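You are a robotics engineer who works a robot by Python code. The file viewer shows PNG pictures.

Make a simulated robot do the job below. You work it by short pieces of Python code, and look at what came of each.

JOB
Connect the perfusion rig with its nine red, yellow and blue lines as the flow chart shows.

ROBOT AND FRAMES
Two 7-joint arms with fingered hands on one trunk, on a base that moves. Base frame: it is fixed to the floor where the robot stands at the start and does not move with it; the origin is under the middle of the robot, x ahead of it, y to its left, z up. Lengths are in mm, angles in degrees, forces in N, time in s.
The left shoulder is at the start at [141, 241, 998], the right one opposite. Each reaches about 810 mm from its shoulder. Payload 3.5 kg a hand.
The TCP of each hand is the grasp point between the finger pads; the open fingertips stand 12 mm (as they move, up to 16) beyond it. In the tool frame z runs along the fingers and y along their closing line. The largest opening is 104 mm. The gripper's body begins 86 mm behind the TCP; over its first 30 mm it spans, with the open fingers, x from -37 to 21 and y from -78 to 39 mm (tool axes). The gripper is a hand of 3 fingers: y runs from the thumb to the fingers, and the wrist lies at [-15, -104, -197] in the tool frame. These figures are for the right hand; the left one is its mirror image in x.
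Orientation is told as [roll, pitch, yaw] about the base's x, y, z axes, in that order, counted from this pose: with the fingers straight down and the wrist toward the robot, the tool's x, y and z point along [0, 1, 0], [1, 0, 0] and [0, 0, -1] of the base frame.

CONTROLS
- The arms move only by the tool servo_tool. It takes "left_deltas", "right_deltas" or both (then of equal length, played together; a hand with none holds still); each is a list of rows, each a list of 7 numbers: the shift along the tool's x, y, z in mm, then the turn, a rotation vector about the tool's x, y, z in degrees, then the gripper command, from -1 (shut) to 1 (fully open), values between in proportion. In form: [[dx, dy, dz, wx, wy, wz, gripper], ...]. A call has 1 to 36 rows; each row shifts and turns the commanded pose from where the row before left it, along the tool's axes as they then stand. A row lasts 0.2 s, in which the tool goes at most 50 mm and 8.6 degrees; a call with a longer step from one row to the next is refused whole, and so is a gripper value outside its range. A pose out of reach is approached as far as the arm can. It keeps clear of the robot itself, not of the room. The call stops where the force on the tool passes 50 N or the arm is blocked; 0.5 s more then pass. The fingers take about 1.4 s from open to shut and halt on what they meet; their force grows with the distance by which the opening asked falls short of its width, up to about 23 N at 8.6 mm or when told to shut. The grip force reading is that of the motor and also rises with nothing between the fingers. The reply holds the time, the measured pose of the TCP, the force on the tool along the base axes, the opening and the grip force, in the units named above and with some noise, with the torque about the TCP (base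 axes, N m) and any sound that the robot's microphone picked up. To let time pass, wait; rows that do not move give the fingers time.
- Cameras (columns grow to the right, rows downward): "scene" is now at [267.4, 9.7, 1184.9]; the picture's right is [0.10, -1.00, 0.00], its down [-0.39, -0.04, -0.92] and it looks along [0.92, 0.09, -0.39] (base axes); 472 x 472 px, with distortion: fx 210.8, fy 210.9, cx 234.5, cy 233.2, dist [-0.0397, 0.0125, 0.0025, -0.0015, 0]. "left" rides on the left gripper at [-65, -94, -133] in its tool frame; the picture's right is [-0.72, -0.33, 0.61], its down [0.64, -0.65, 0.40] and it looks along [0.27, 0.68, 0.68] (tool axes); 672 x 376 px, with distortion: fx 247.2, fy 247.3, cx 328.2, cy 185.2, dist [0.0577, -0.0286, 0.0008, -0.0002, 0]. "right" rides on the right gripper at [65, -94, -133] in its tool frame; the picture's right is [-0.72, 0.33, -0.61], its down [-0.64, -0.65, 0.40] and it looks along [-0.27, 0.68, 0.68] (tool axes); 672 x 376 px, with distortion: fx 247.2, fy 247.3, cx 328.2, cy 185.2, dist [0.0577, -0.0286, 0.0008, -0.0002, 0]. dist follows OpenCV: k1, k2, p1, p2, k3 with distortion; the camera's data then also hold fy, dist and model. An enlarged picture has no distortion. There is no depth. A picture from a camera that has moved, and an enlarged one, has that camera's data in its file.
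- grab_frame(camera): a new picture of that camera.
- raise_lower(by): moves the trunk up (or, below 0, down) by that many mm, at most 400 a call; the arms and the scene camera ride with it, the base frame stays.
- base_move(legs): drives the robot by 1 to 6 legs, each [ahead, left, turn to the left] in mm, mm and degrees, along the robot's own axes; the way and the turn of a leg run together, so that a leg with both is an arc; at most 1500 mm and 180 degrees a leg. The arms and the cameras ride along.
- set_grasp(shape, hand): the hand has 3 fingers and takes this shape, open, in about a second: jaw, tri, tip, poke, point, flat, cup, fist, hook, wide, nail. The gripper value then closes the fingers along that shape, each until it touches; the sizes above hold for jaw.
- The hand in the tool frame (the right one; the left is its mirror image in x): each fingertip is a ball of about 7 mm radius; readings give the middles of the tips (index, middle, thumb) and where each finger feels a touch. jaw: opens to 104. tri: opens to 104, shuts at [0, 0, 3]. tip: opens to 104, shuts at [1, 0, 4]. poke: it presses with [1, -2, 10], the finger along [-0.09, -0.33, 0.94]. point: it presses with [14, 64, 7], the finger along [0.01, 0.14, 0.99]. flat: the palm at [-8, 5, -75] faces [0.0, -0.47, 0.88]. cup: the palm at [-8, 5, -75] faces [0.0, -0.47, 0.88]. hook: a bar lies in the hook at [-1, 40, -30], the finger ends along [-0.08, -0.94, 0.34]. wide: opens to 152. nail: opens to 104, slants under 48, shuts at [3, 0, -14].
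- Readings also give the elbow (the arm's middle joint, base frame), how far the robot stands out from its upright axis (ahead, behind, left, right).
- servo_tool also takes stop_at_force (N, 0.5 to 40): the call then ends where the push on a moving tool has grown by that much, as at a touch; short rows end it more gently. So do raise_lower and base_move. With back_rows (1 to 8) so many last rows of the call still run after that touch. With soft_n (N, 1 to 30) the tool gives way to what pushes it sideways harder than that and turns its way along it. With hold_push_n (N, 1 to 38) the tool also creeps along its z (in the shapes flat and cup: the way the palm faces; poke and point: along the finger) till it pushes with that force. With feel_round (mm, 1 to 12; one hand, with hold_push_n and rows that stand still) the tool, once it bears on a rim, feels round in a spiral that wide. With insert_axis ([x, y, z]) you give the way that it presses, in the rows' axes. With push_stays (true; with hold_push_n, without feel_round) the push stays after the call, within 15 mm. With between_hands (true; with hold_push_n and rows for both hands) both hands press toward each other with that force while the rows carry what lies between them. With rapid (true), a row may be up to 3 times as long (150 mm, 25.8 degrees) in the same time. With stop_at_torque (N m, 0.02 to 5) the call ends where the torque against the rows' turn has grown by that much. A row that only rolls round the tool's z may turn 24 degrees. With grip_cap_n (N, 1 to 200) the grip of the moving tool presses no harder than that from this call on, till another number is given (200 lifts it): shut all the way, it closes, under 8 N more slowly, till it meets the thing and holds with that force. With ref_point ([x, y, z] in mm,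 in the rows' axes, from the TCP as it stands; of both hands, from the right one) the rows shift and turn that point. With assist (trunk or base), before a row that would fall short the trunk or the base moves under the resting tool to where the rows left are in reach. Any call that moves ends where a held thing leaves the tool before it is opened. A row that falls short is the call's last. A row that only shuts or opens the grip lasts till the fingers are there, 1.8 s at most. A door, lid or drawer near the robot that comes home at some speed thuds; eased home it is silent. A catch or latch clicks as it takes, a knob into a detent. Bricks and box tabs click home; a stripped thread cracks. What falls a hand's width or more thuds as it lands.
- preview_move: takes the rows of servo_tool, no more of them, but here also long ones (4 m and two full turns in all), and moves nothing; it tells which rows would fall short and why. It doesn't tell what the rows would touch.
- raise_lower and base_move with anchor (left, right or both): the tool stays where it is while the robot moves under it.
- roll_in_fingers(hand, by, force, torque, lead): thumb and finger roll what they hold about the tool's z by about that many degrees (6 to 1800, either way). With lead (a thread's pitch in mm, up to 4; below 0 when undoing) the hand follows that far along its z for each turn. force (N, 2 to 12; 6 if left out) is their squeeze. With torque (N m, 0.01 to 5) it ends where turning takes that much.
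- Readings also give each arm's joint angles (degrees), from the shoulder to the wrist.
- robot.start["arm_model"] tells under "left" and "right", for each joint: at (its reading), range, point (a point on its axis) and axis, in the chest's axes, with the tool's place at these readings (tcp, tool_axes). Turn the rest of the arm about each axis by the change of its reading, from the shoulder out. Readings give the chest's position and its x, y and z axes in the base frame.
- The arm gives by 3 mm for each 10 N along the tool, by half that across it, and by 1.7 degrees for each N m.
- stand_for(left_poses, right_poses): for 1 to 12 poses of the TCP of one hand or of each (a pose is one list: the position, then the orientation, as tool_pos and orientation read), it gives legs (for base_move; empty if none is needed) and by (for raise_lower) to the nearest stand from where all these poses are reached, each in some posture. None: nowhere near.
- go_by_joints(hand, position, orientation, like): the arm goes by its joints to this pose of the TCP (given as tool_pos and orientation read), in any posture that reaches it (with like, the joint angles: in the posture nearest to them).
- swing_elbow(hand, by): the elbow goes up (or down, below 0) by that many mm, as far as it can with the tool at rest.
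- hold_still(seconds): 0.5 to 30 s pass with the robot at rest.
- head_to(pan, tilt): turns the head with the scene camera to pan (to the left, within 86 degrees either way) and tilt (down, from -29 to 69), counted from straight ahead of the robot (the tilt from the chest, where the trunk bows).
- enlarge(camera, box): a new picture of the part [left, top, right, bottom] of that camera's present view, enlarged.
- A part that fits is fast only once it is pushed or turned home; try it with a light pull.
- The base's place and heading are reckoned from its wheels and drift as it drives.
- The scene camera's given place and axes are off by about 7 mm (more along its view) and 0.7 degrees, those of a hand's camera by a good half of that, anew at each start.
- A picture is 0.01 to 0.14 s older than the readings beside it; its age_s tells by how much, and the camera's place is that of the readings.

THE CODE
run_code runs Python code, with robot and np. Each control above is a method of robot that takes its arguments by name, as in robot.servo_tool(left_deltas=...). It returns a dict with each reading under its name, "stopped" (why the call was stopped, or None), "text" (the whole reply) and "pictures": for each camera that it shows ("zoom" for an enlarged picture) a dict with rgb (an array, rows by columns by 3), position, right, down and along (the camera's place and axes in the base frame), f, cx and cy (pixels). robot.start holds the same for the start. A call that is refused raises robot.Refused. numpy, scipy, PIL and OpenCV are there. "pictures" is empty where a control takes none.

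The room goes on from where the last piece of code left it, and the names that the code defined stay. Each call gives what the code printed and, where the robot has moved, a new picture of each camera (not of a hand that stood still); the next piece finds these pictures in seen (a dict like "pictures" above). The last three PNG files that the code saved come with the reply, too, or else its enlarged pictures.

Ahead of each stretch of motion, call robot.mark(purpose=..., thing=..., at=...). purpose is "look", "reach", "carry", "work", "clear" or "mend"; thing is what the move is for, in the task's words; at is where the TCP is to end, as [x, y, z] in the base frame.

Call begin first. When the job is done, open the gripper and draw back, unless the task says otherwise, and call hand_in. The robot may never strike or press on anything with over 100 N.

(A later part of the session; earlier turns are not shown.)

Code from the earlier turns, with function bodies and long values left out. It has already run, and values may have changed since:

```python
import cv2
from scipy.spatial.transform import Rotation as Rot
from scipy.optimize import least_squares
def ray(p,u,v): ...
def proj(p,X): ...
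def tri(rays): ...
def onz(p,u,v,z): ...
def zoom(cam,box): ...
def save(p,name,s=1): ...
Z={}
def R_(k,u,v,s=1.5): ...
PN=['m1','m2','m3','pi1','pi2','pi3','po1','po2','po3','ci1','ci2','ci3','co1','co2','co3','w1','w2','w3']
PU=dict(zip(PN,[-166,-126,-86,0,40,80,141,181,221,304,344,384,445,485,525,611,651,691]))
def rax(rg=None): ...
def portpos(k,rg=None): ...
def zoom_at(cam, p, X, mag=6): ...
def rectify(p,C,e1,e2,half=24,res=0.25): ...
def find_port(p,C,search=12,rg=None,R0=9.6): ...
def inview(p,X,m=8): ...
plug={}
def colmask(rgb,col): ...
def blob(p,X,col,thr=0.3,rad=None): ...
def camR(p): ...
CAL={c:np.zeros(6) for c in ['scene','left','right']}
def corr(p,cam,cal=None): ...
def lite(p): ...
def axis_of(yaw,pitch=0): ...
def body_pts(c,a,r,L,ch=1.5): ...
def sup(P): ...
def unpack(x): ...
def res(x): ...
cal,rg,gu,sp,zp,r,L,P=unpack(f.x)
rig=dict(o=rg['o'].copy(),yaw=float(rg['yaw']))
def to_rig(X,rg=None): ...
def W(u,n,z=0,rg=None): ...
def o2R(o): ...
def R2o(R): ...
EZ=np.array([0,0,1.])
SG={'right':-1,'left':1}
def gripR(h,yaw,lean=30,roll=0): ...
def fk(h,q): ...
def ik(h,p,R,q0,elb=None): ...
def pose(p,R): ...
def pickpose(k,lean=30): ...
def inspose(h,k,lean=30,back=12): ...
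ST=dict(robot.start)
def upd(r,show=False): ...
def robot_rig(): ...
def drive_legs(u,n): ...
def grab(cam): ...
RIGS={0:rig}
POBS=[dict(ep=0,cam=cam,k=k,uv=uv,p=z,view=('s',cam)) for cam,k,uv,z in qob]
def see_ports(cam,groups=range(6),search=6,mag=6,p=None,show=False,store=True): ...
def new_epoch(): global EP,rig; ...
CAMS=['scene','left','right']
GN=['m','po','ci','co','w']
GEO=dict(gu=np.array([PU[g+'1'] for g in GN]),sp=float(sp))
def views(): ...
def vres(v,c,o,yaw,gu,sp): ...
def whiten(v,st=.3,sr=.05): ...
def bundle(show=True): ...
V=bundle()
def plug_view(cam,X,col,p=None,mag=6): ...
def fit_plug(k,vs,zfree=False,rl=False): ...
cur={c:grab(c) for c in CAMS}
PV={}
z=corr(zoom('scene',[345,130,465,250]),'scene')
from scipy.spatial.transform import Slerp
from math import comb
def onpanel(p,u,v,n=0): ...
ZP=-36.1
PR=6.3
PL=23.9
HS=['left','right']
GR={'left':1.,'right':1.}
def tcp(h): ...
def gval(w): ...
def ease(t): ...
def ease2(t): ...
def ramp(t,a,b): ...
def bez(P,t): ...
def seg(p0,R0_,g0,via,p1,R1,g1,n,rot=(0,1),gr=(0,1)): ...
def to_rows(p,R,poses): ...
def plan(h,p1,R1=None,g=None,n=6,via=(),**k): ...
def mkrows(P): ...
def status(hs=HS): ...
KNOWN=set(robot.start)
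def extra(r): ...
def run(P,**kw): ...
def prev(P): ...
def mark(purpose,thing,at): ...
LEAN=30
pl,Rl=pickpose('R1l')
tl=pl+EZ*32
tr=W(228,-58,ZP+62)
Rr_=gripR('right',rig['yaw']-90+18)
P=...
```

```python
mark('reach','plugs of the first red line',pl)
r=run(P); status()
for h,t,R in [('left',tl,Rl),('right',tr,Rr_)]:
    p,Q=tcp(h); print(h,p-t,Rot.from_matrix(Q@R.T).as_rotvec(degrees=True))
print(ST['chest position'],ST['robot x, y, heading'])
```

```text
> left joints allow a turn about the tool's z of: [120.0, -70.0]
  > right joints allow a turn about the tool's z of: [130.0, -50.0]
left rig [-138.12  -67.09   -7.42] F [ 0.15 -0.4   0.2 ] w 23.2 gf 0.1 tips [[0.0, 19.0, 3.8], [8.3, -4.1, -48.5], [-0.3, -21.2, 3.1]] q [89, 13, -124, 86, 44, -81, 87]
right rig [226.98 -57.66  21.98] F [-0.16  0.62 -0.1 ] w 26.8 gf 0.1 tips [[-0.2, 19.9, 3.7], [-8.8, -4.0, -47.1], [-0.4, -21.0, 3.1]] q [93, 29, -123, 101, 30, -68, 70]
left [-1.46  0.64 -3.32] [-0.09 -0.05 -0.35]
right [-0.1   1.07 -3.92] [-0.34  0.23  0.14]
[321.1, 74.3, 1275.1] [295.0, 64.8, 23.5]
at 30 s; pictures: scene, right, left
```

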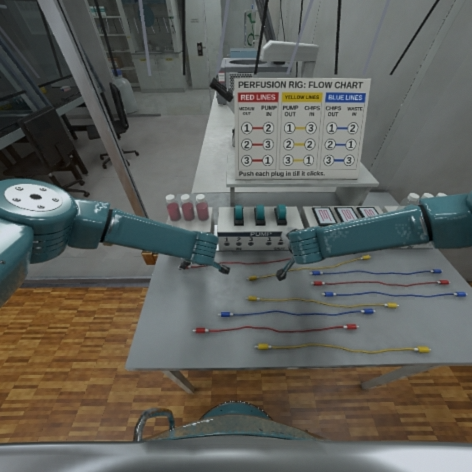

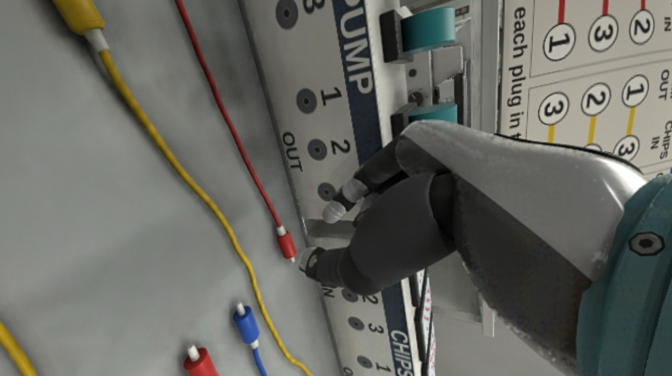

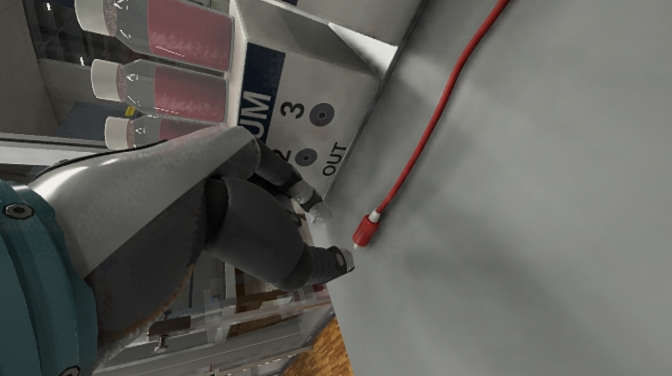

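```python
r=robot.grab_frame(camera='left'); print([k for k in r if k!='text'])
cur={c:grab(c) for c in CAMS}
for cam in ['left','right']:
    print(cam,see_ports(cam,search=5,p=cur[cam]))
V=bundle()
for k,c in [('R1l','left'),('R1r','right'),('Y1l','right')]:
    v=plug_view(c,W(*plug[k]['r']),k[0],cur[c])
    if v: print(k,plug[k],fit_plug(k,[v]),fit_plug(k,[v],True)); Z[k]=v['z']
status()
for h in HS:
    p,R=tcp(h); c=cur[h]; print(h,R.T@(c['position']-p),R.T@camR(c))
save(Z['R1l'],'a.png'); 
save(zoom('left',[250,130,450,300]),'b.png',1.5); save(zoom('right',[230,130,430,300]),'c.png',1.5)
```

```text
['stopped', 'taken', 'pictures']
left {'m2': array([-0.08,  0.77]), 'm3': array([0.37, 0.76])}
right {'po1': array([-0.63,  4.06]), 'po2': array([-0.08,  4.03]), 'ci3': array([1.83, 3.79]), 'co1': array([2.32, 3.67])}
chi2/n 0.24 236 views 9
scene [ 2.72  1.71  0.19 -0.13 -0.32  0.25] +- [1.01 1.6  1.3  0.11 0.1  0.08]
left [ 3.46 -2.84 -2.99 -0.12  0.23 -0.3 ] +- [0.68 1.09 1.11 0.09 0.07 0.09]
right [-1.3   1.65  2.06  0.03 -0.39  0.22] +- [0.73 1.01 1.3  0.09 0.07 0.08]
z 891.11 0.71 {'gu': array([-164.97,  140.02,  299.96,  439.93,  604.81]), 'sp': 40.026990668591075} rig {'o': array([828.06, 323.31, 891.11]), 'yaw': 23.965213395753647} [1.16 0.88 0.11]
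R1l {'r': array([-136.94,  -66.01,  -36.1 ]), 'yaw': 94.39235977681619} (array([-138.1 ,  -66.13,   95.31,  -36.1 ,    6.3 ,   23.9 ]), 0.08380486815830027) (array([-137.3 ,  -66.65,   95.04,  -35.41,    6.3 ,   23.9 ]), 0.061770963057809505)
R1r {'r': array([257.57, -31.8 , -36.1 ]), 'yaw': -84.12289396589952} (array([257.86, -31.66, -84.96, -36.1 ,   6.3 ,  23.9 ]), 0.07081466035494716) (array([256.33, -33.61, -83.81, -34.32,   6.3 ,  23.9 ]), 0.06710376205350403)
left rig [-140.52  -66.52   -4.81] F [ 0.15 -0.4   0.2 ] w 23.2 gf 0.1 tips [[0.0, 19.0, 3.8], [8.3, -4.1, -48.5], [-0.3, -21.2, 3.1]] q [89, 13, -124, 86, 44, -81, 87]
right rig [224.58 -57.1   24.59] F [-0.16  0.62 -0.1 ] w 26.8 gf 0.1 tips [[-0.2, 19.9, 3.7], [-8.8, -4.0, -47.1], [-0.4, -21.0, 3.1]] q [93, 29, -123, 101, 30, -68, 70]
left [ -63.94  -95.16 -133.32] [[-0.72  0.64  0.27]
 [-0.33 -0.65  0.68]
 [ 0.61  0.4   0.68]]
right [  64.16  -94.42 -132.83] [[-0.72 -0.64 -0.27]
 [ 0.32 -0.65  0.69]
 [-0.61  0.41  0.68]]
at 30 s; pictures: a.png, b.png, c.png
```

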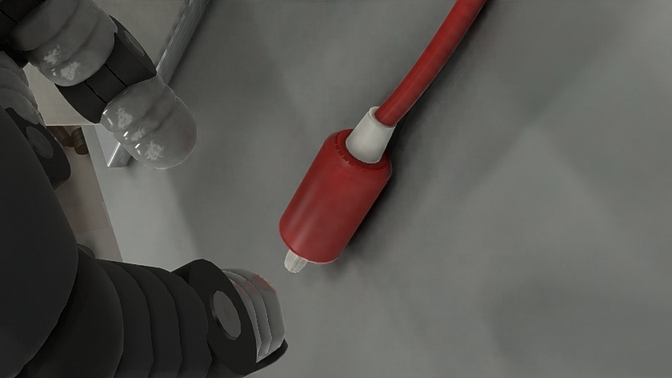

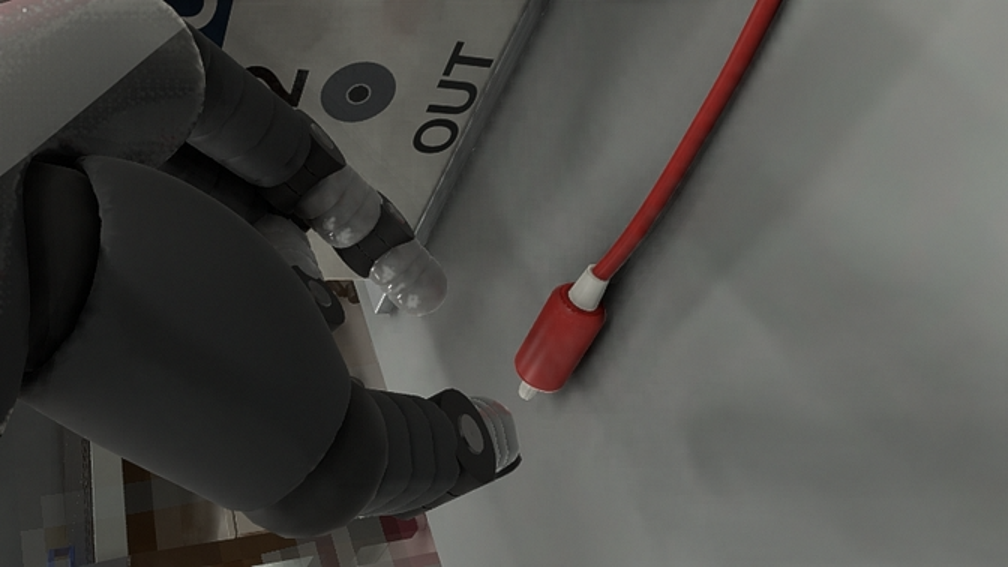

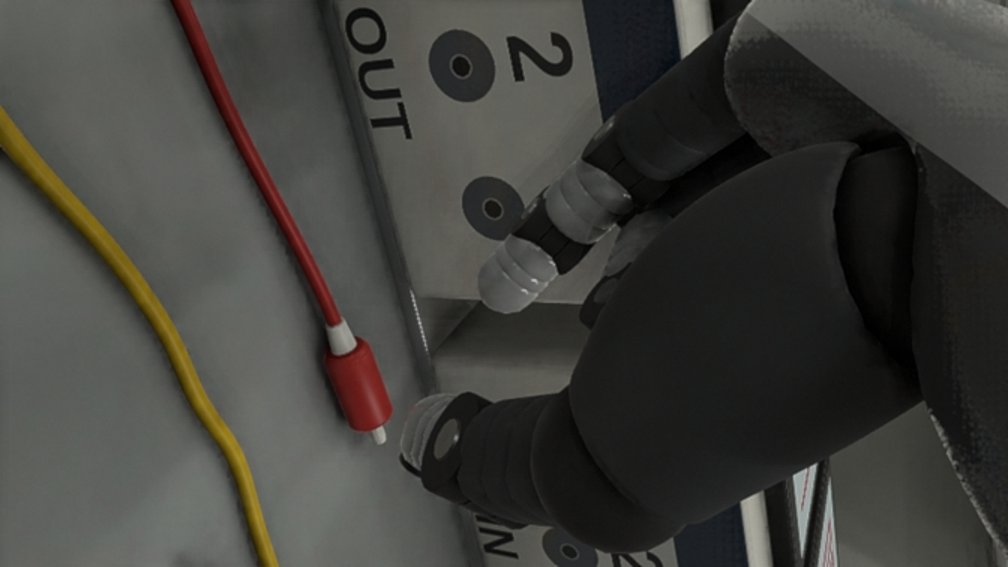

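```python
MOUNT={'left':np.array([-64.5,-94.3,-132.7]),'right':np.array([64.5,-94.3,-132.7])}
PIN=np.array([0,-0.9,3.5])     # pinch point in the tool frame
plug['R1l']=dict(r=np.array([-137.8,-66.3,ZP]),yaw=95.)
def grasp_pose(k,dz=1.0,back=1.0,lean=None,roll=0):
    h='left' if k[2]=='l' else 'right'; y=plug[k]['yaw']+rig['yaw']; R=gripR(h,y,lean or LEAN,roll)
    return W(*plug[k]['r'])-axis_of(y)*back+EZ*dz-R@PIN,R
p1,R1=grasp_pose('R1l',dz=-3)
pa,_=grasp_pose('R1l',dz=5)
p0,Q0=tcp('left'); g=GR['left']
poses=seg(p0,Q0,g,[],pa,R1,g,5)+[(pa+(p1-pa)*i/5,R1,g) for i in range(1,6)]
mark('reach','left plug of the first red line',grasp_pose('R1l')[0])
r=run({'left':poses},stop_at_force=2.0); status(['left'])
p,R=tcp('left'); print('pinch',to_rig(p+R@PIN))
c=grab('left'); print(R.T@(c['position']-p))
save(zoom('left',[280,180,420,290]),'a.png',1.5)
```

```text
STOPPED: stopped in row 9 (left hand): the force on the tool changed by as much as was asked; the commanded pose now lies on the row's line, as far along as the tool got
  > left_touch: [[-3.0, 22.3, 12.4], -, -]
  > left joints allow a turn about the tool's z of: [110.0, -60.0]
  > stopped in row 9 (left hand): the force on the tool changed by as much as was asked; the commanded pose now lies on the row's line, as far along as the tool got
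left rig [-133.27  -64.49  -27.11] F [0.16 0.37 0.2 ] w 24.8 gf 0.0 tips [[0.4, 20.3, 3.0], [8.3, -4.1, -48.5], [-0.3, -21.2, 3.1]] q [81, 12, -118, 79, 39, -82, 84]
pinch [-134.93  -65.54  -30.14]
[ -64.    -92.96 -130.41]
at 33 s; pictures: scene, left, a.png
```

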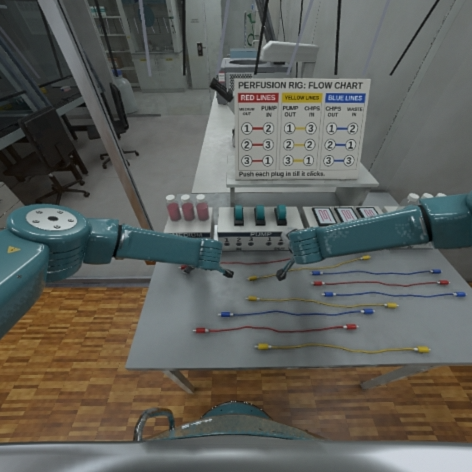

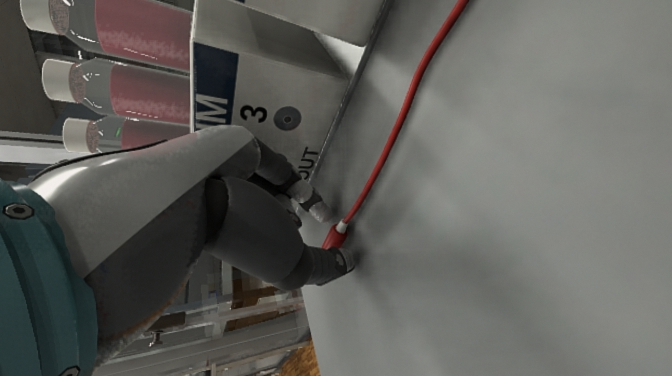

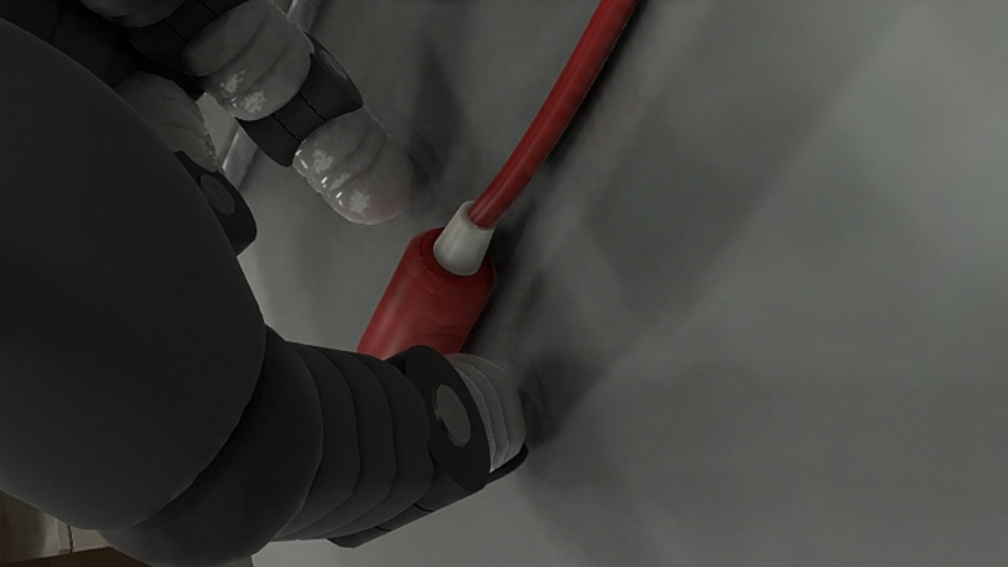

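```python
MOUNT={'left':np.array([-64.7,-94.1,-132.8]),'right':np.array([64.7,-94.1,-132.8])}
Mx=np.diag([-1.,1,1])
A=o2R(robot.start['right_orientation']).T@camR(robot.start['pictures']['right'])
B=Mx@(o2R(robot.start['left_orientation']).T@camR(robot.start['pictures']['left']))@Mx
MR=Rot.from_matrix([A,B]).mean().as_matrix(); MROT={'right':MR,'left':Mx@MR@Mx}
def tcp_read(h): return np.array(ST[h+'_tool_pos'],float),o2R(ST[h+'_orientation'])
TC={}
def tcp(h,fresh=False):
    if fresh or h not in TC:
        c=grab(h); R=camR(c)@MROT[h].T; TC[h]=(np.array(c['position'])-R@MOUNT[h],R,c)
    return TC[h][0].copy(),TC[h][1].copy()
def upd(r,show=False):
    for k,v in r.items():
        if k not in('pictures',): ST[k]=v
    for h in HS:
        if h+'_touch' not in r: ST.pop(h+'_touch',None)
    TC.clear()
    if r.get('stopped'): print('STOPPED:',r['stopped'])
    if show: print(r['text'])
    return r
def extra(r):
    for l in r['text'].split('\n'):
        if l.split(':')[0] not in KNOWN and 'joints allow' not in l and l!=r.get('stopped'): print('  >',l)
for h in HS:
    p,R=tcp(h); q,Q=tcp_read(h); print(h,p-q,Rot.from_matrix(R@Q.T).as_rotvec(degrees=True),'pinch',to_rig(p+R@PIN))
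p,R=tcp('left'); print('contact z',to_rig(p+R@np.array([-3,22.3,12.4])))
p1,R1=grasp_pose('R1l'); p1[2]=p[2]-0.3
print('shift',p1-p)
g=GR['left']
r=run({'left':[(p1,R1,g),(p1,R1,-1),(p1,R1,-1)]}); status(['left'])
save(zoom('left',[280,180,420,290]),'a.png',1.5)
```

```text
left [ 0.34  2.35 -1.27] [ 0.13 -0.25  0.05] pinch [-136.94  -64.26  -31.41]
right [ 0.51  0.4  -0.98] [ 0.19 -0.27  0.11] pinch [226.74 -56.95  22.98]
contact z [-140.84  -41.29  -40.55]
shift [-1.72 -0.91 -0.3 ]
  > left_mean force: [0.05, -0.22, 1.79]
  > left_touch: [[-1.1, 6.2, 4.9], -, [-0.9, -5.8, 5.4]]
  > right_mean force: [-0.03, -0.15, 0.25]
left rig [-134.05  -65.44  -28.22] F [0.54 0.96 2.3 ] w 8.3 gf 10.6 tips [[-1.7, 10.7, 4.5], [8.1, -3.1, -53.2], [1.5, -10.0, 2.9]] q [81, 12, -118, 80, 39, -82, 84]
at 35 s; pictures: scene, left, a.png
```

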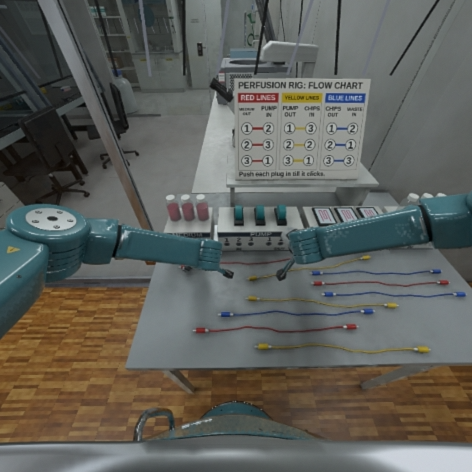

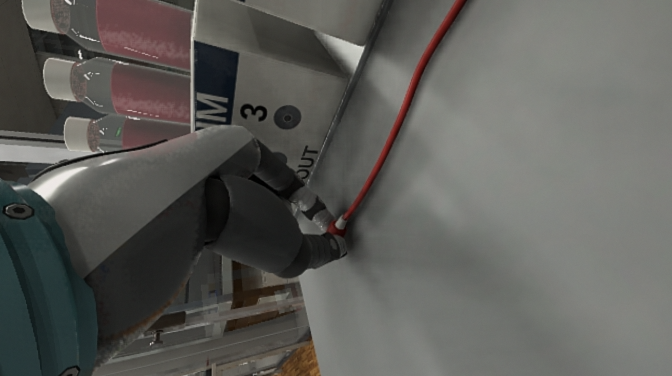

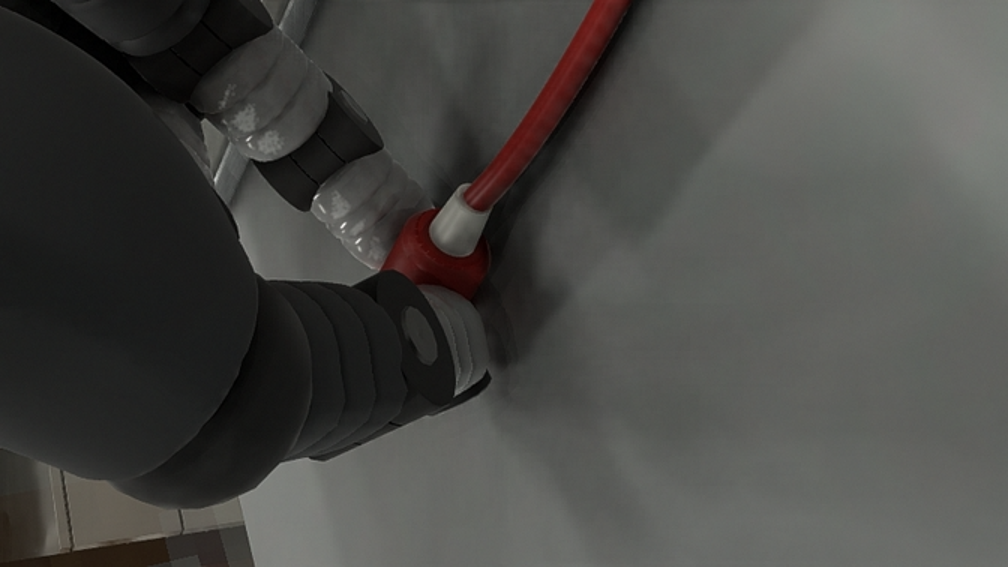

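```python
p,R=tcp('left'); t=W(-156,-183,14)
mark('carry','left plug of the first red line',t)
r=run({'left':plan('left',t,R,-1,7,via=[p+EZ*35])}); status()
save(zoom('left',[280,180,420,290]),'a.png',1.5)
v=plug_view('right',W(222,-42,ZP),'R')
plug['R1r']=dict(r=np.array([222,-42,ZP]),yaw=-72.)
if v: print(fit_plug('R1r',[v])); save(v['z'],'b.png')
```

```text
> left_touch: [[-2.2, 6.1, 5.0], -, [-1.1, -4.6, 5.2]]
left rig [-159.   -182.36   13.82] F [0.31 0.95 0.8 ] w 7.0 gf 10.3 tips [[-1.6, 10.5, 4.5], [8.5, -2.8, -58.7], [0.0, -9.8, 3.0]] q [84, 23, -119, 115, 36, -101, 98]
right rig [224.87 -56.62  26.66] F [ 0.48  0.34 -1.  ] w 26.8 gf 0.1 tips [[-0.2, 19.9, 3.7], [-8.8, -4.0, -47.1], [-0.4, -21.0, 3.1]] q [93, 29, -123, 100, 30, -68, 70]
(array([204.15, -42.26, -68.46, -36.1 ,   6.3 ,  23.9 ]), 0.09521048202031672)
at 36 s; pictures: scene, left, a.png, b.png
```

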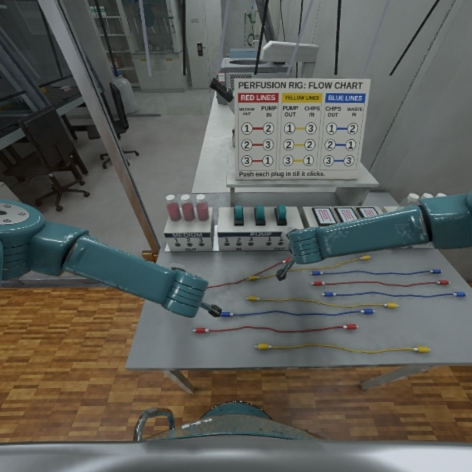

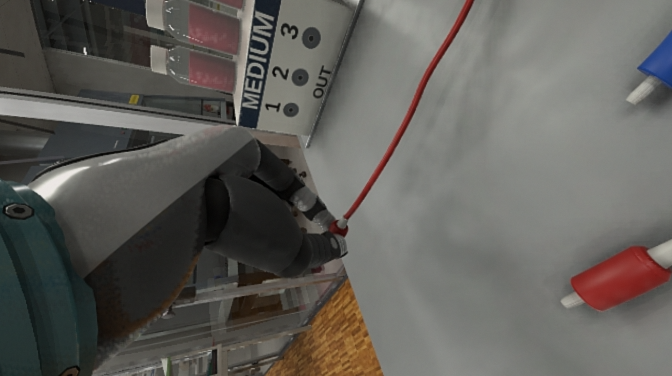

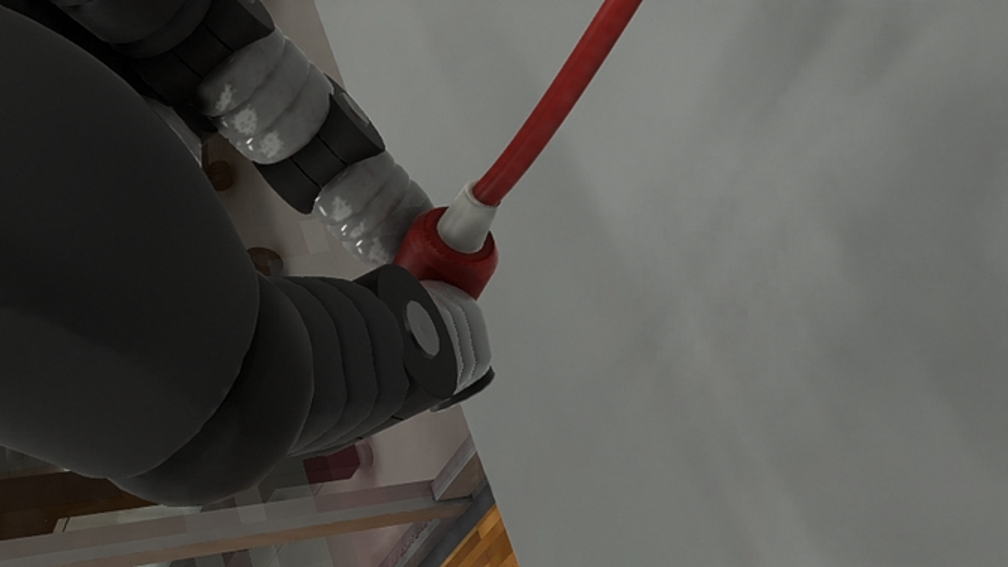

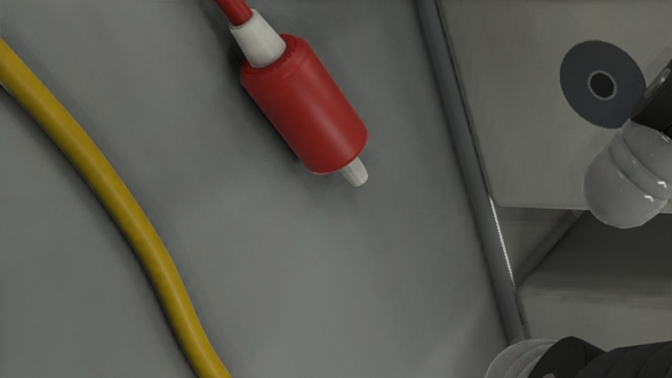

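```python
x,e=fit_plug('R1r',[v]); plug['R1r']=dict(r=np.array([x[0],x[1],ZP]),yaw=float(x[2]))
print(see_ports('left',groups=[0,1]))
DZT=4.7   # pinch point above the lying plug's axis when the nails touch the table
def descend(ks,w=24,n=6,via_h=14,back=1.0):
    P={}
    for k in ks:
        h='left' if k[2]=='l' else 'right'
        pa,R1=grasp_pose(k,dz=DZT+3,back=back); p1,_=grasp_pose(k,dz=DZT-2.5,back=back); p0,Q0=tcp(h)
        P[h]=seg(p0,Q0,GR[h],[pa+EZ*via_h],pa,R1,gval(w),n,rot=(0,.7),gr=(0,.5))+[(pa+(p1-pa)*i/3,R1,gval(w)) for i in range(1,4)]
    return P
def pinch_err(k):
    h='left' if k[2]=='l' else 'right'; p,R=tcp(h); a=axis_of(plug[k]['yaw']+rig['yaw']); d=p+R@PIN-W(*plug[k]['r'])
    return np.array([d@a,d@R[:,1],d[2]])
mark('reach','right plug of the first red line',grasp_pose('R1r',dz=DZT)[0])
r=run(descend(['R1r'],w=22,via_h=25),stop_at_force=2.0); status(['right']); print(pinch_err('R1r'))
save(zoom('right',[250,180,390,290]),'a.png',1.5)
```

```text
{'m1': array([-0.31, -0.42]), 'm2': array([-0.32, -0.37]), 'm3': array([-0.43, -0.32])}
STOPPED: stopped in row 9 (right hand): the force on the tool changed by as much as was asked; the commanded pose now lies on the row's line, as far along as the tool got
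  > left_touch: [[-2.3, 5.3, 5.7], -, [-0.7, -4.8, 4.4]]
  > right_touch: [[2.6, 20.7, 12.8], -, -]
right rig [202.35 -41.63 -29.3 ] F [-0.03 -0.31  0.9 ] w 20.4 gf 0.1 tips [[-0.5, 17.4, 3.2], [-8.8, -4.0, -47.1], [-0.1, -19.2, 3.7]] q [85, 22, -124, 89, 26, -62, 71]
[0.32 0.31 3.78]
at 40 s; pictures: scene, right, a.png
```

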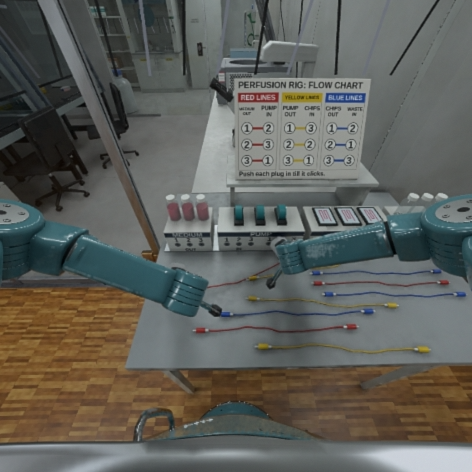

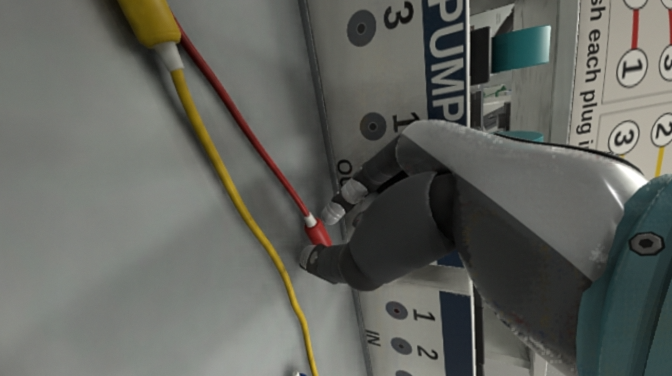

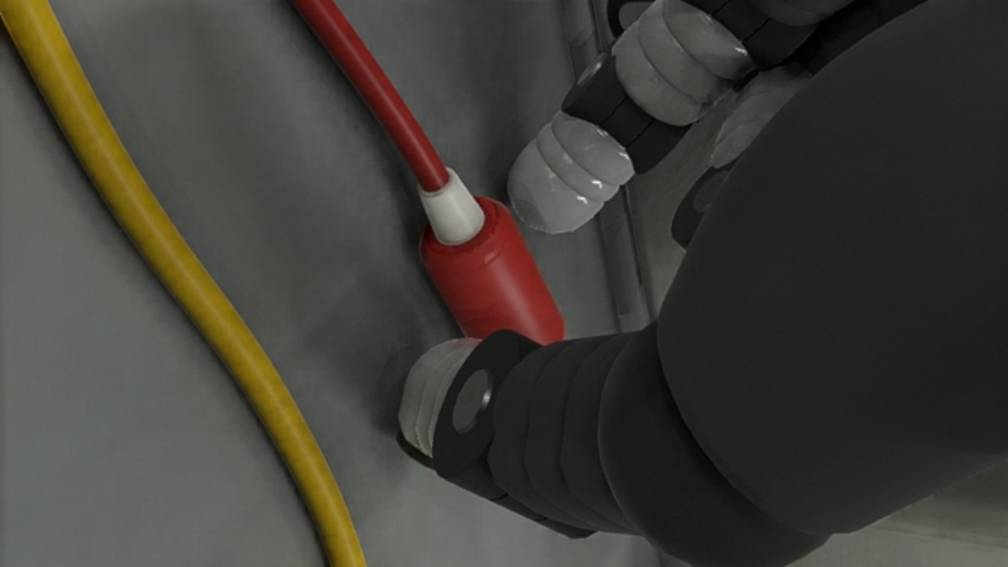

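```python
HOLD={}
def nominal_axis(h,lean=None): 
    l=np.radians(lean or LEAN); return np.array([SG[h]*np.cos(l),0,np.sin(l)])
def shut(ks,dz=-.3):
    P={}
    for k in ks:
        h='left' if k[2]=='l' else 'right'; p,R=tcp(h); P[h]=[(p+EZ*dz,R,-1)]+[(p+EZ*dz,R,-1)]
    r=run(P)
    for k in ks:
        h='left' if k[2]=='l' else 'right'; p,R=tcp(h); c=R.T@(W(*plug[k]['r'])-p); print(h,'plug in tool',c); c[1]=0
        HOLD[h]=dict(c=c,a=nominal_axis(h),col=k[0],k=k)
    return r
shut(['R1r']); status(['right'])
HOLD['left']=dict(c=HOLD['right']['c']*[-1,1,1]+np.array([1,0,0]),a=nominal_axis('left'),col='R',k='R1l')
def align(h,lean=None):
    # tool orientation that puts the held plug's axis along the panel normal, closing line level
    R=gripR(h,rig['yaw'],lean or LEAN); a=R@HOLD[h]['a']; en=rax()[1]; v=np.cross(a,en); s=np.linalg.norm(v)
    return (Rot.from_rotvec(v/s*np.arcsin(s)).as_matrix() if s>1e-9 else np.eye(3))@R
def plug_at(h,X):
    R=align(h); return X-R@HOLD[h]['c'],R
tl,Rl=plug_at('left',W(PU['m1'],-34)); tr,Rr_=plug_at('right',W(PU['pi2'],-34))
P={'left':plan('left',tl,Rl,-1,16,via=[W(-160,-180,110),W(-165,-130,150),W(-165,-65,15)],rot=(0.05,.9)),
   'right':plan('right',tr,Rr_,-1,16,via=[W(200,-50,120),W(30,-190,180),W(40,-65,15)],rot=(0.05,.9))}
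for a,b in zip(P['left'],P['right']): print(to_rig(a[0]),to_rig(b[0]),round(np.linalg.norm(a[0]-b[0])))
prev(P)
save(zoom('right',[250,180,390,290]),'a.png',1.5)
```

```text
> left_touch: [[-1.1, 6.2, 4.5], -, [-0.9, -5.0, 4.8]]
  > right_touch: [[2.1, 4.2, 4.9], -, [1.3, -7.2, 4.4]]
right plug in tool [ 2.09 -1.72  8.53]
right rig [201.21 -41.55 -27.68] F [-0.1   0.26  3.1 ] w 3.7 gf 23.2 tips [[1.6, 7.5, 4.4], [-9.5, -3.7, -55.3], [-1.2, -11.1, 2.2]] q [85, 22, -124, 89, 26, -62, 71]
[-159.33 -183.13   22.26] [200.77 -42.45 -16.86] 389
[-159.47 -182.17   32.65] [199.04 -44.56  -2.04] 386
[-159.7  -180.21   45.43] [195.08 -48.48  15.78] 380
[-160.07 -176.58   59.99] [188.09 -54.6   35.37] 370
[-160.64 -170.15   75.34] [177.5  -62.96  55.31] 355
[-161.5  -158.76   88.99] [162.97 -73.25  74.09] 336
[-162.56 -141.19   94.24] [144.33 -84.7   90.02] 312
[-163.42 -123.06   88.52] [121.49 -95.91 100.76] 286
[-164.   -107.31   77.64] [  95.27 -103.85  102.4 ] 260
[-164.38  -93.52   64.93] [  70.98 -103.53   91.4 ] 237
[-164.64  -81.25   51.85] [ 55.18 -94.96  73.01] 221
[-164.81  -70.26   39.3 ] [ 46.58 -82.75  54.16] 212
[-164.91  -60.41   27.97] [ 42.26 -69.69  37.4 ] 208
[-164.96  -51.63   18.47] [ 40.43 -57.13  23.7 ] 206
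[-164.98  -43.89   11.49] [ 39.97 -45.87  13.7 ] 205
[-164.97  -37.31    7.93] [ 40.03 -36.45   8.43] 205
left_deltas 16 max step 19.2 9.1
right_deltas 16 max step 27.6 6.5
every row is in reach
left fingertips at the last pose, as now bent (base frame): [[734.0, 449.0, 893.0], [708.0, 450.0, 952.0], [727.0, 468.0, 895.0]]
right fingertips at the last pose, as now bent (base frame): [[807.0, 278.0, 893.0], [794.0, 259.0, 950.0], [816.0, 262.0, 897.0]]
at 42 s; pictures: scene, right, a.png
```

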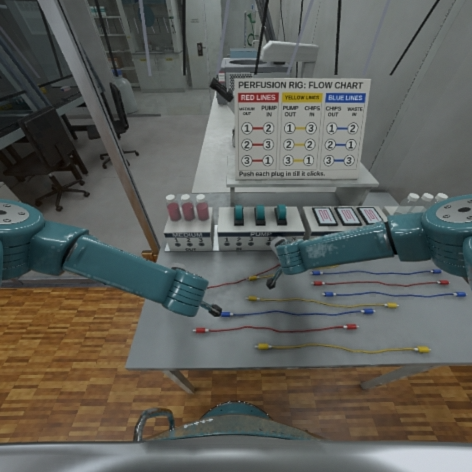

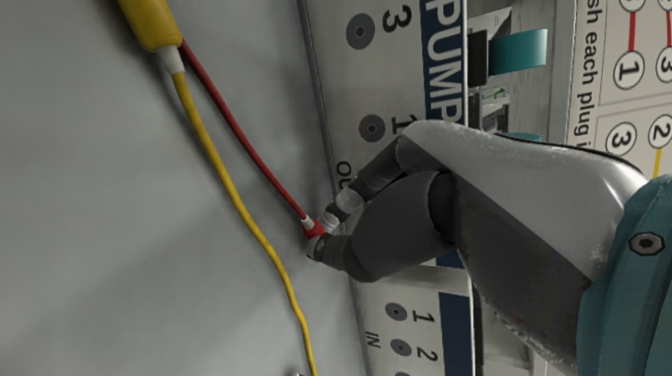

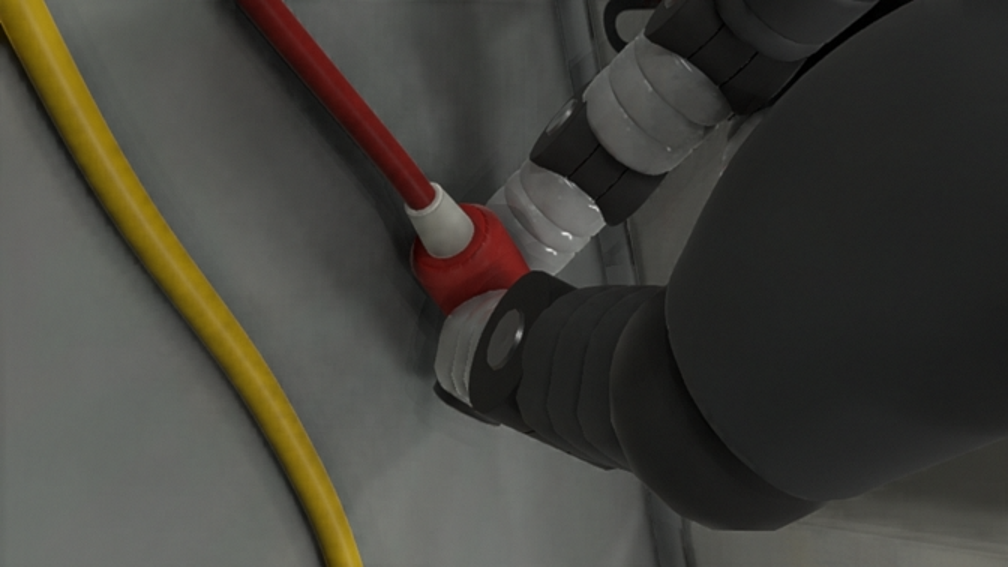

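```python
P={'left':plan('left',tl,Rl,-1,18,via=[W(-160,-180,110),W(-165,-130,150),W(-165,-65,15)],rot=(0.0,.92)),
   'right':plan('right',tr,Rr_,-1,18,via=[W(200,-50,120),W(30,-190,180),W(40,-65,15)],rot=(0.05,.9))}
mark('carry','first red line to MEDIUM OUT 1 and PUMP IN 2',tr)
r=run(P); status()
for h,t,R in [('left',tl,Rl),('right',tr,Rr_)]:
    p,Q=tcp(h); print(h,to_rig(p)-to_rig(t),Rot.from_matrix(Q@R.T).as_rotvec(degrees=True))
cur={c:grab(c) for c in CAMS}
def held(h): 
    p,R=tcp(h); return p+R@HOLD[h]['c'],R@HOLD[h]['a']
def crop(z,X,half):
    c=np.round(proj(z,X)).astype(int); return np.pad(z['rgb'],((half,half),(half,half),(0,0)))[c[1]:c[1]+2*half,c[0]:c[0]+2*half]
def look_held(hs=HS,name='a.png',overlay=None,cams=CAMS):
    rows=[]; out={}
    for h in hs:
        X,a=held(h); t=[]
        for cam in cams:
            p=corr(cur[cam],cam)
            if not inview(p,X,4): t.append(np.zeros((330,330,3),np.uint8)); continue
            z=corr(zoom_at(cam,p,X+a*6,6),cam); out[h,cam]=z
            sc=z['f']/((X-z['position'])@z['along']); half=int(min(30*sc,180))
            t.append(cv2.resize(crop(z,X+a*6,half),(330,330),interpolation=cv2.INTER_CUBIC))
        rows.append(np.hstack(t))
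    im=np.vstack(rows); save(np.clip(255*(im/255.)**.7,0,255).astype(np.uint8),name); return out
ZH=look_held()
```

```text
STOPPED: stopped in row 4 (right hand): the held thing left the tool; the commanded pose is now the measured one
  > left_touch: [[-0.9, 6.2, 5.4], -, [-1.0, -5.1, 5.1]]
left rig [-159.75 -180.34   28.04] F [-0.39 -1.36 -0.3 ] w 6.4 gf 10.2 tips [[-1.6, 10.5, 4.5], [8.5, -2.8, -58.7], [0.5, -9.7, 2.9]] q [87, 26, -120, 120, 34, -99, 94]
right rig [198.96 -46.09  -6.47] F [0.11 0.5  0.2 ] w 0.0 gf 8.6 tips [[1.0, 4.5, 4.8], [-9.0, -3.9, -47.3], [-1.4, -7.6, 3.1]] q [88, 25, -123, 94, 26, -62, 68]
left [   5.22 -143.02   20.11] [-0.03 -0.26 87.72]
right [158.93  -9.64 -14.9 ] [ -0.07  -0.04 -65.89]
at 43 s; pictures: scene, right, left, a.png
```

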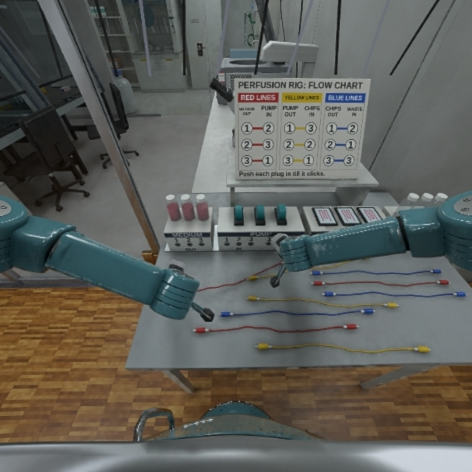

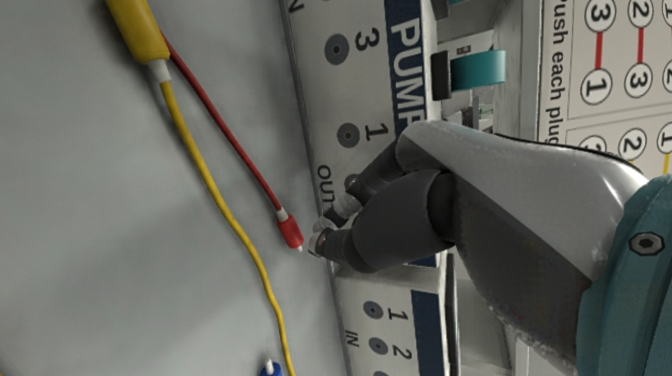

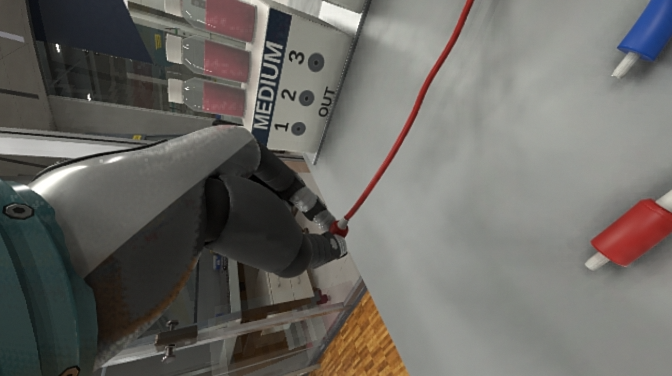

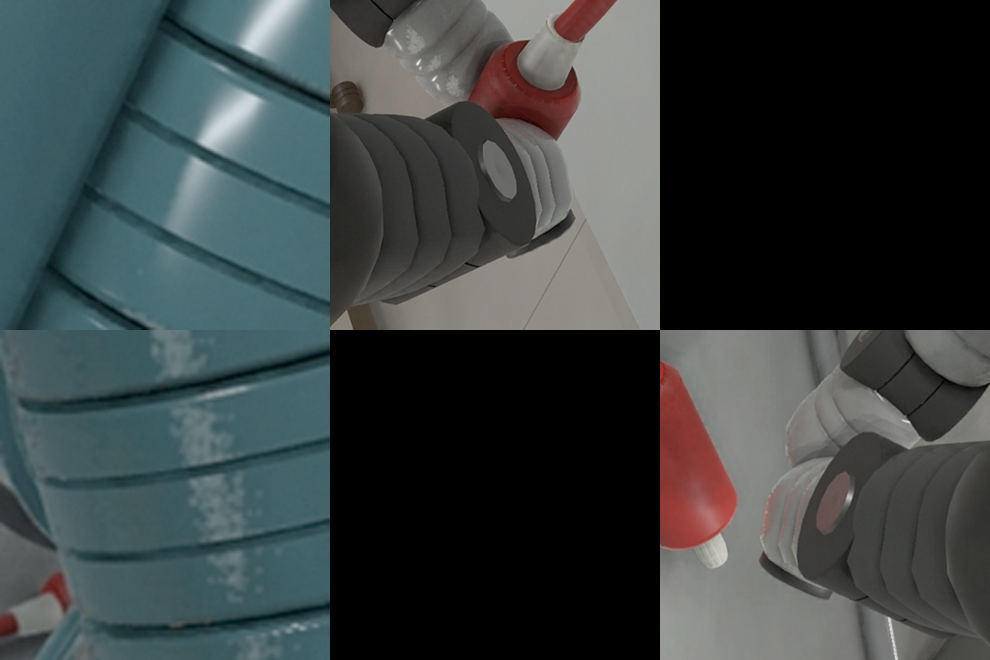

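```python
v=plug_view('right',W(200,-43,ZP),'R',cur['right']); x,e=fit_plug('R1r',[v]); print(x,e)
plug['R1r']=dict(r=np.array([x[0],x[1],ZP]),yaw=float(x[2]))
p,R=tcp('right'); t=W(x[0]+5,-76,-4)
mark('mend','right plug of the first red line',t)
r=run({'right':plan('right',t,R,gval(30),3)})
r=upd(robot.set_grasp(shape='nail',hand='right')); GR['right']=1.; status(['right'])
p,R=tcp('right')
r=run({'right':[(p,R,gval(24))]}); status(['right'])
save(zoom('right',[240,110,460,300]),'a.png',1.5)
```

```text
[199.39 -47.32 -71.34 -36.1    6.3   23.9 ] 0.15327587180914592
  > left_touch: [[-0.7, 5.5, 5.2], -, [-0.5, -5.1, 4.2]]
right rig [205.81 -75.21  -4.25] F [-0.35 -0.28 -0.1 ] w 99.2 gf 0.0 tips [[-0.4, 57.2, 3.2], [-10.0, -4.0, -46.7], [0.0, -58.6, 1.8]] q [88, 28, -124, 102, 23, -66, 72]
  > left_mean force: [-0.06, -0.04, -0.11]
  > left_touch: [[-0.6, 6.4, 5.1], -, [-1.1, -4.4, 4.7]]
  > right_mean force: [0.0, 0.16, -0.07]
right rig [205.81 -75.21  -4.25] F [0.3  0.19 0.3 ] w 23.1 gf 0.1 tips [[2.1, 16.7, -14.3], [-9.9, -4.7, -48.4], [1.5, -20.2, -15.4]] q [88, 28, -124, 102, 23, -66, 72]
at 48 s; pictures: scene, right, a.png
```

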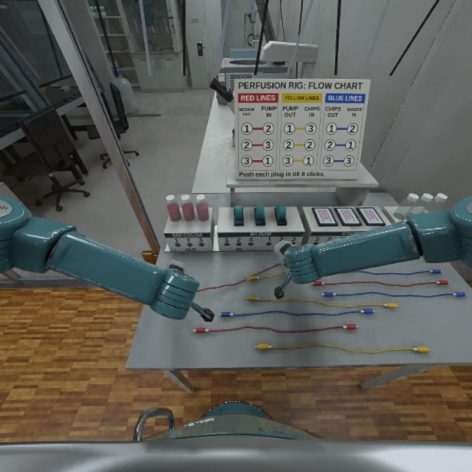

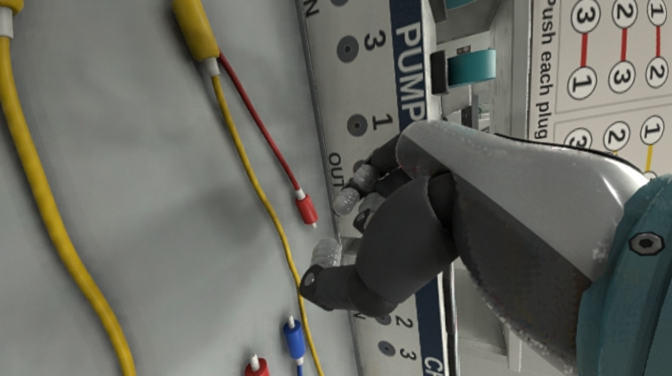

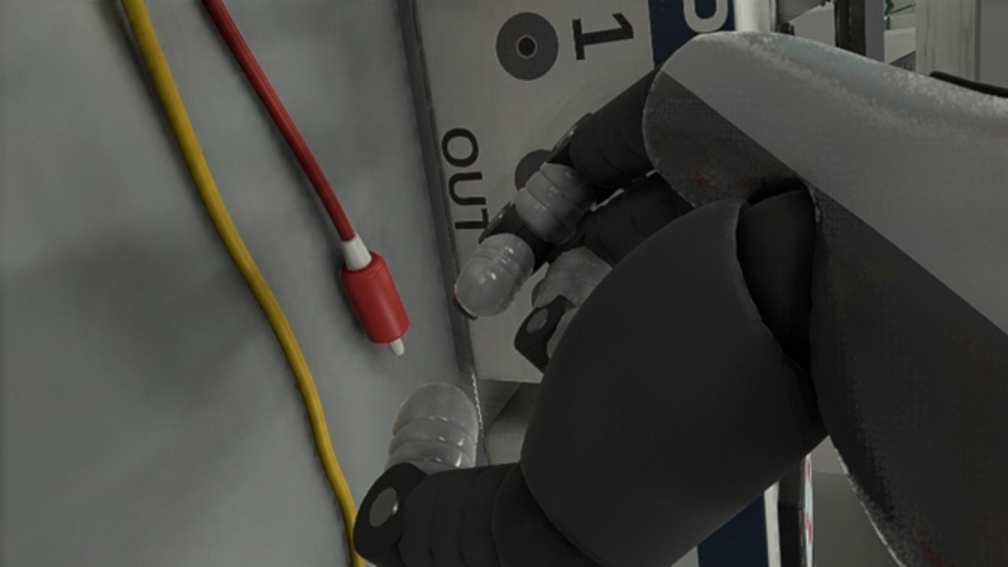

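```python
z=corr(zoom('right',[240,110,460,300]),'right'); p,R=tcp('right')
for nm,u,v,x in [('thumb IP cap',384,504,10),('thumb IP outer',355,535,8),('thumb MCP outer',570,566,0),('idx PIP cap',563,140,11),('idx DIP',505,215,10)]:
    o,d=ray(z,u/1.5,v/1.5); o=R.T@(o-p); d=R.T@d; print(nm,o+d*(x-o[0])/d[0])
tl,Rl=plug_at('left',W(PU['m1'],-34))
P={'left':plan('left',tl,Rl,-1,15,via=[W(-150,-120,50),W(-165,-65,12)],rot=(0.0,1))}
prev(P)
mark('carry','left plug of the first red line to MEDIUM OUT 1',tl)
r=run(P); status()
p,Q=tcp('left'); print(to_rig(p)-to_rig(tl),Rot.from_matrix(Q@Rl.T).as_rotvec(degrees=True))
cur={c:grab(c) for c in CAMS}
ZH=look_held(['left'])
```

```text
thumb IP cap [ 10.   -44.77 -23.48]
thumb IP outer [  8.   -47.8  -14.05]
thumb MCP outer [  0.   -53.11 -58.15]
idx PIP cap [ 11.    44.4  -37.78]
idx DIP [ 10.    27.89 -23.39]
left_deltas 15 max step 12.9 7.6
every row is in reach
left fingertips at the last pose, as now bent (base frame): [[733.0, 450.0, 896.0], [706.0, 451.0, 955.0], [725.0, 469.0, 897.0]]
STOPPED: stopped in row 11 (left hand): the held thing left the tool; the commanded pose is now the measured one
left rig [-162.13  -82.79   26.32] F [-0.24  0.44 -0.1 ] w 0.0 gf 7.4 tips [[-1.9, 7.0, 4.4], [9.1, -4.5, -48.2], [1.2, -5.8, 2.8]] q [96, 43, -130, 110, 12, -33, 49]
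right rig [205.64 -75.06  -4.4 ] F [ 0.5  -0.11 -0.7 ] w 23.8 gf 0.0 tips [[1.9, 19.0, -14.4], [-8.7, -4.6, -46.6], [1.6, -19.0, -16.4]] q [88, 28, -124, 101, 23, -66, 72]
[  2.84 -45.47  18.39] [ 0.18 -0.14 28.92]
at 51 s; pictures: scene, left, a.png
```

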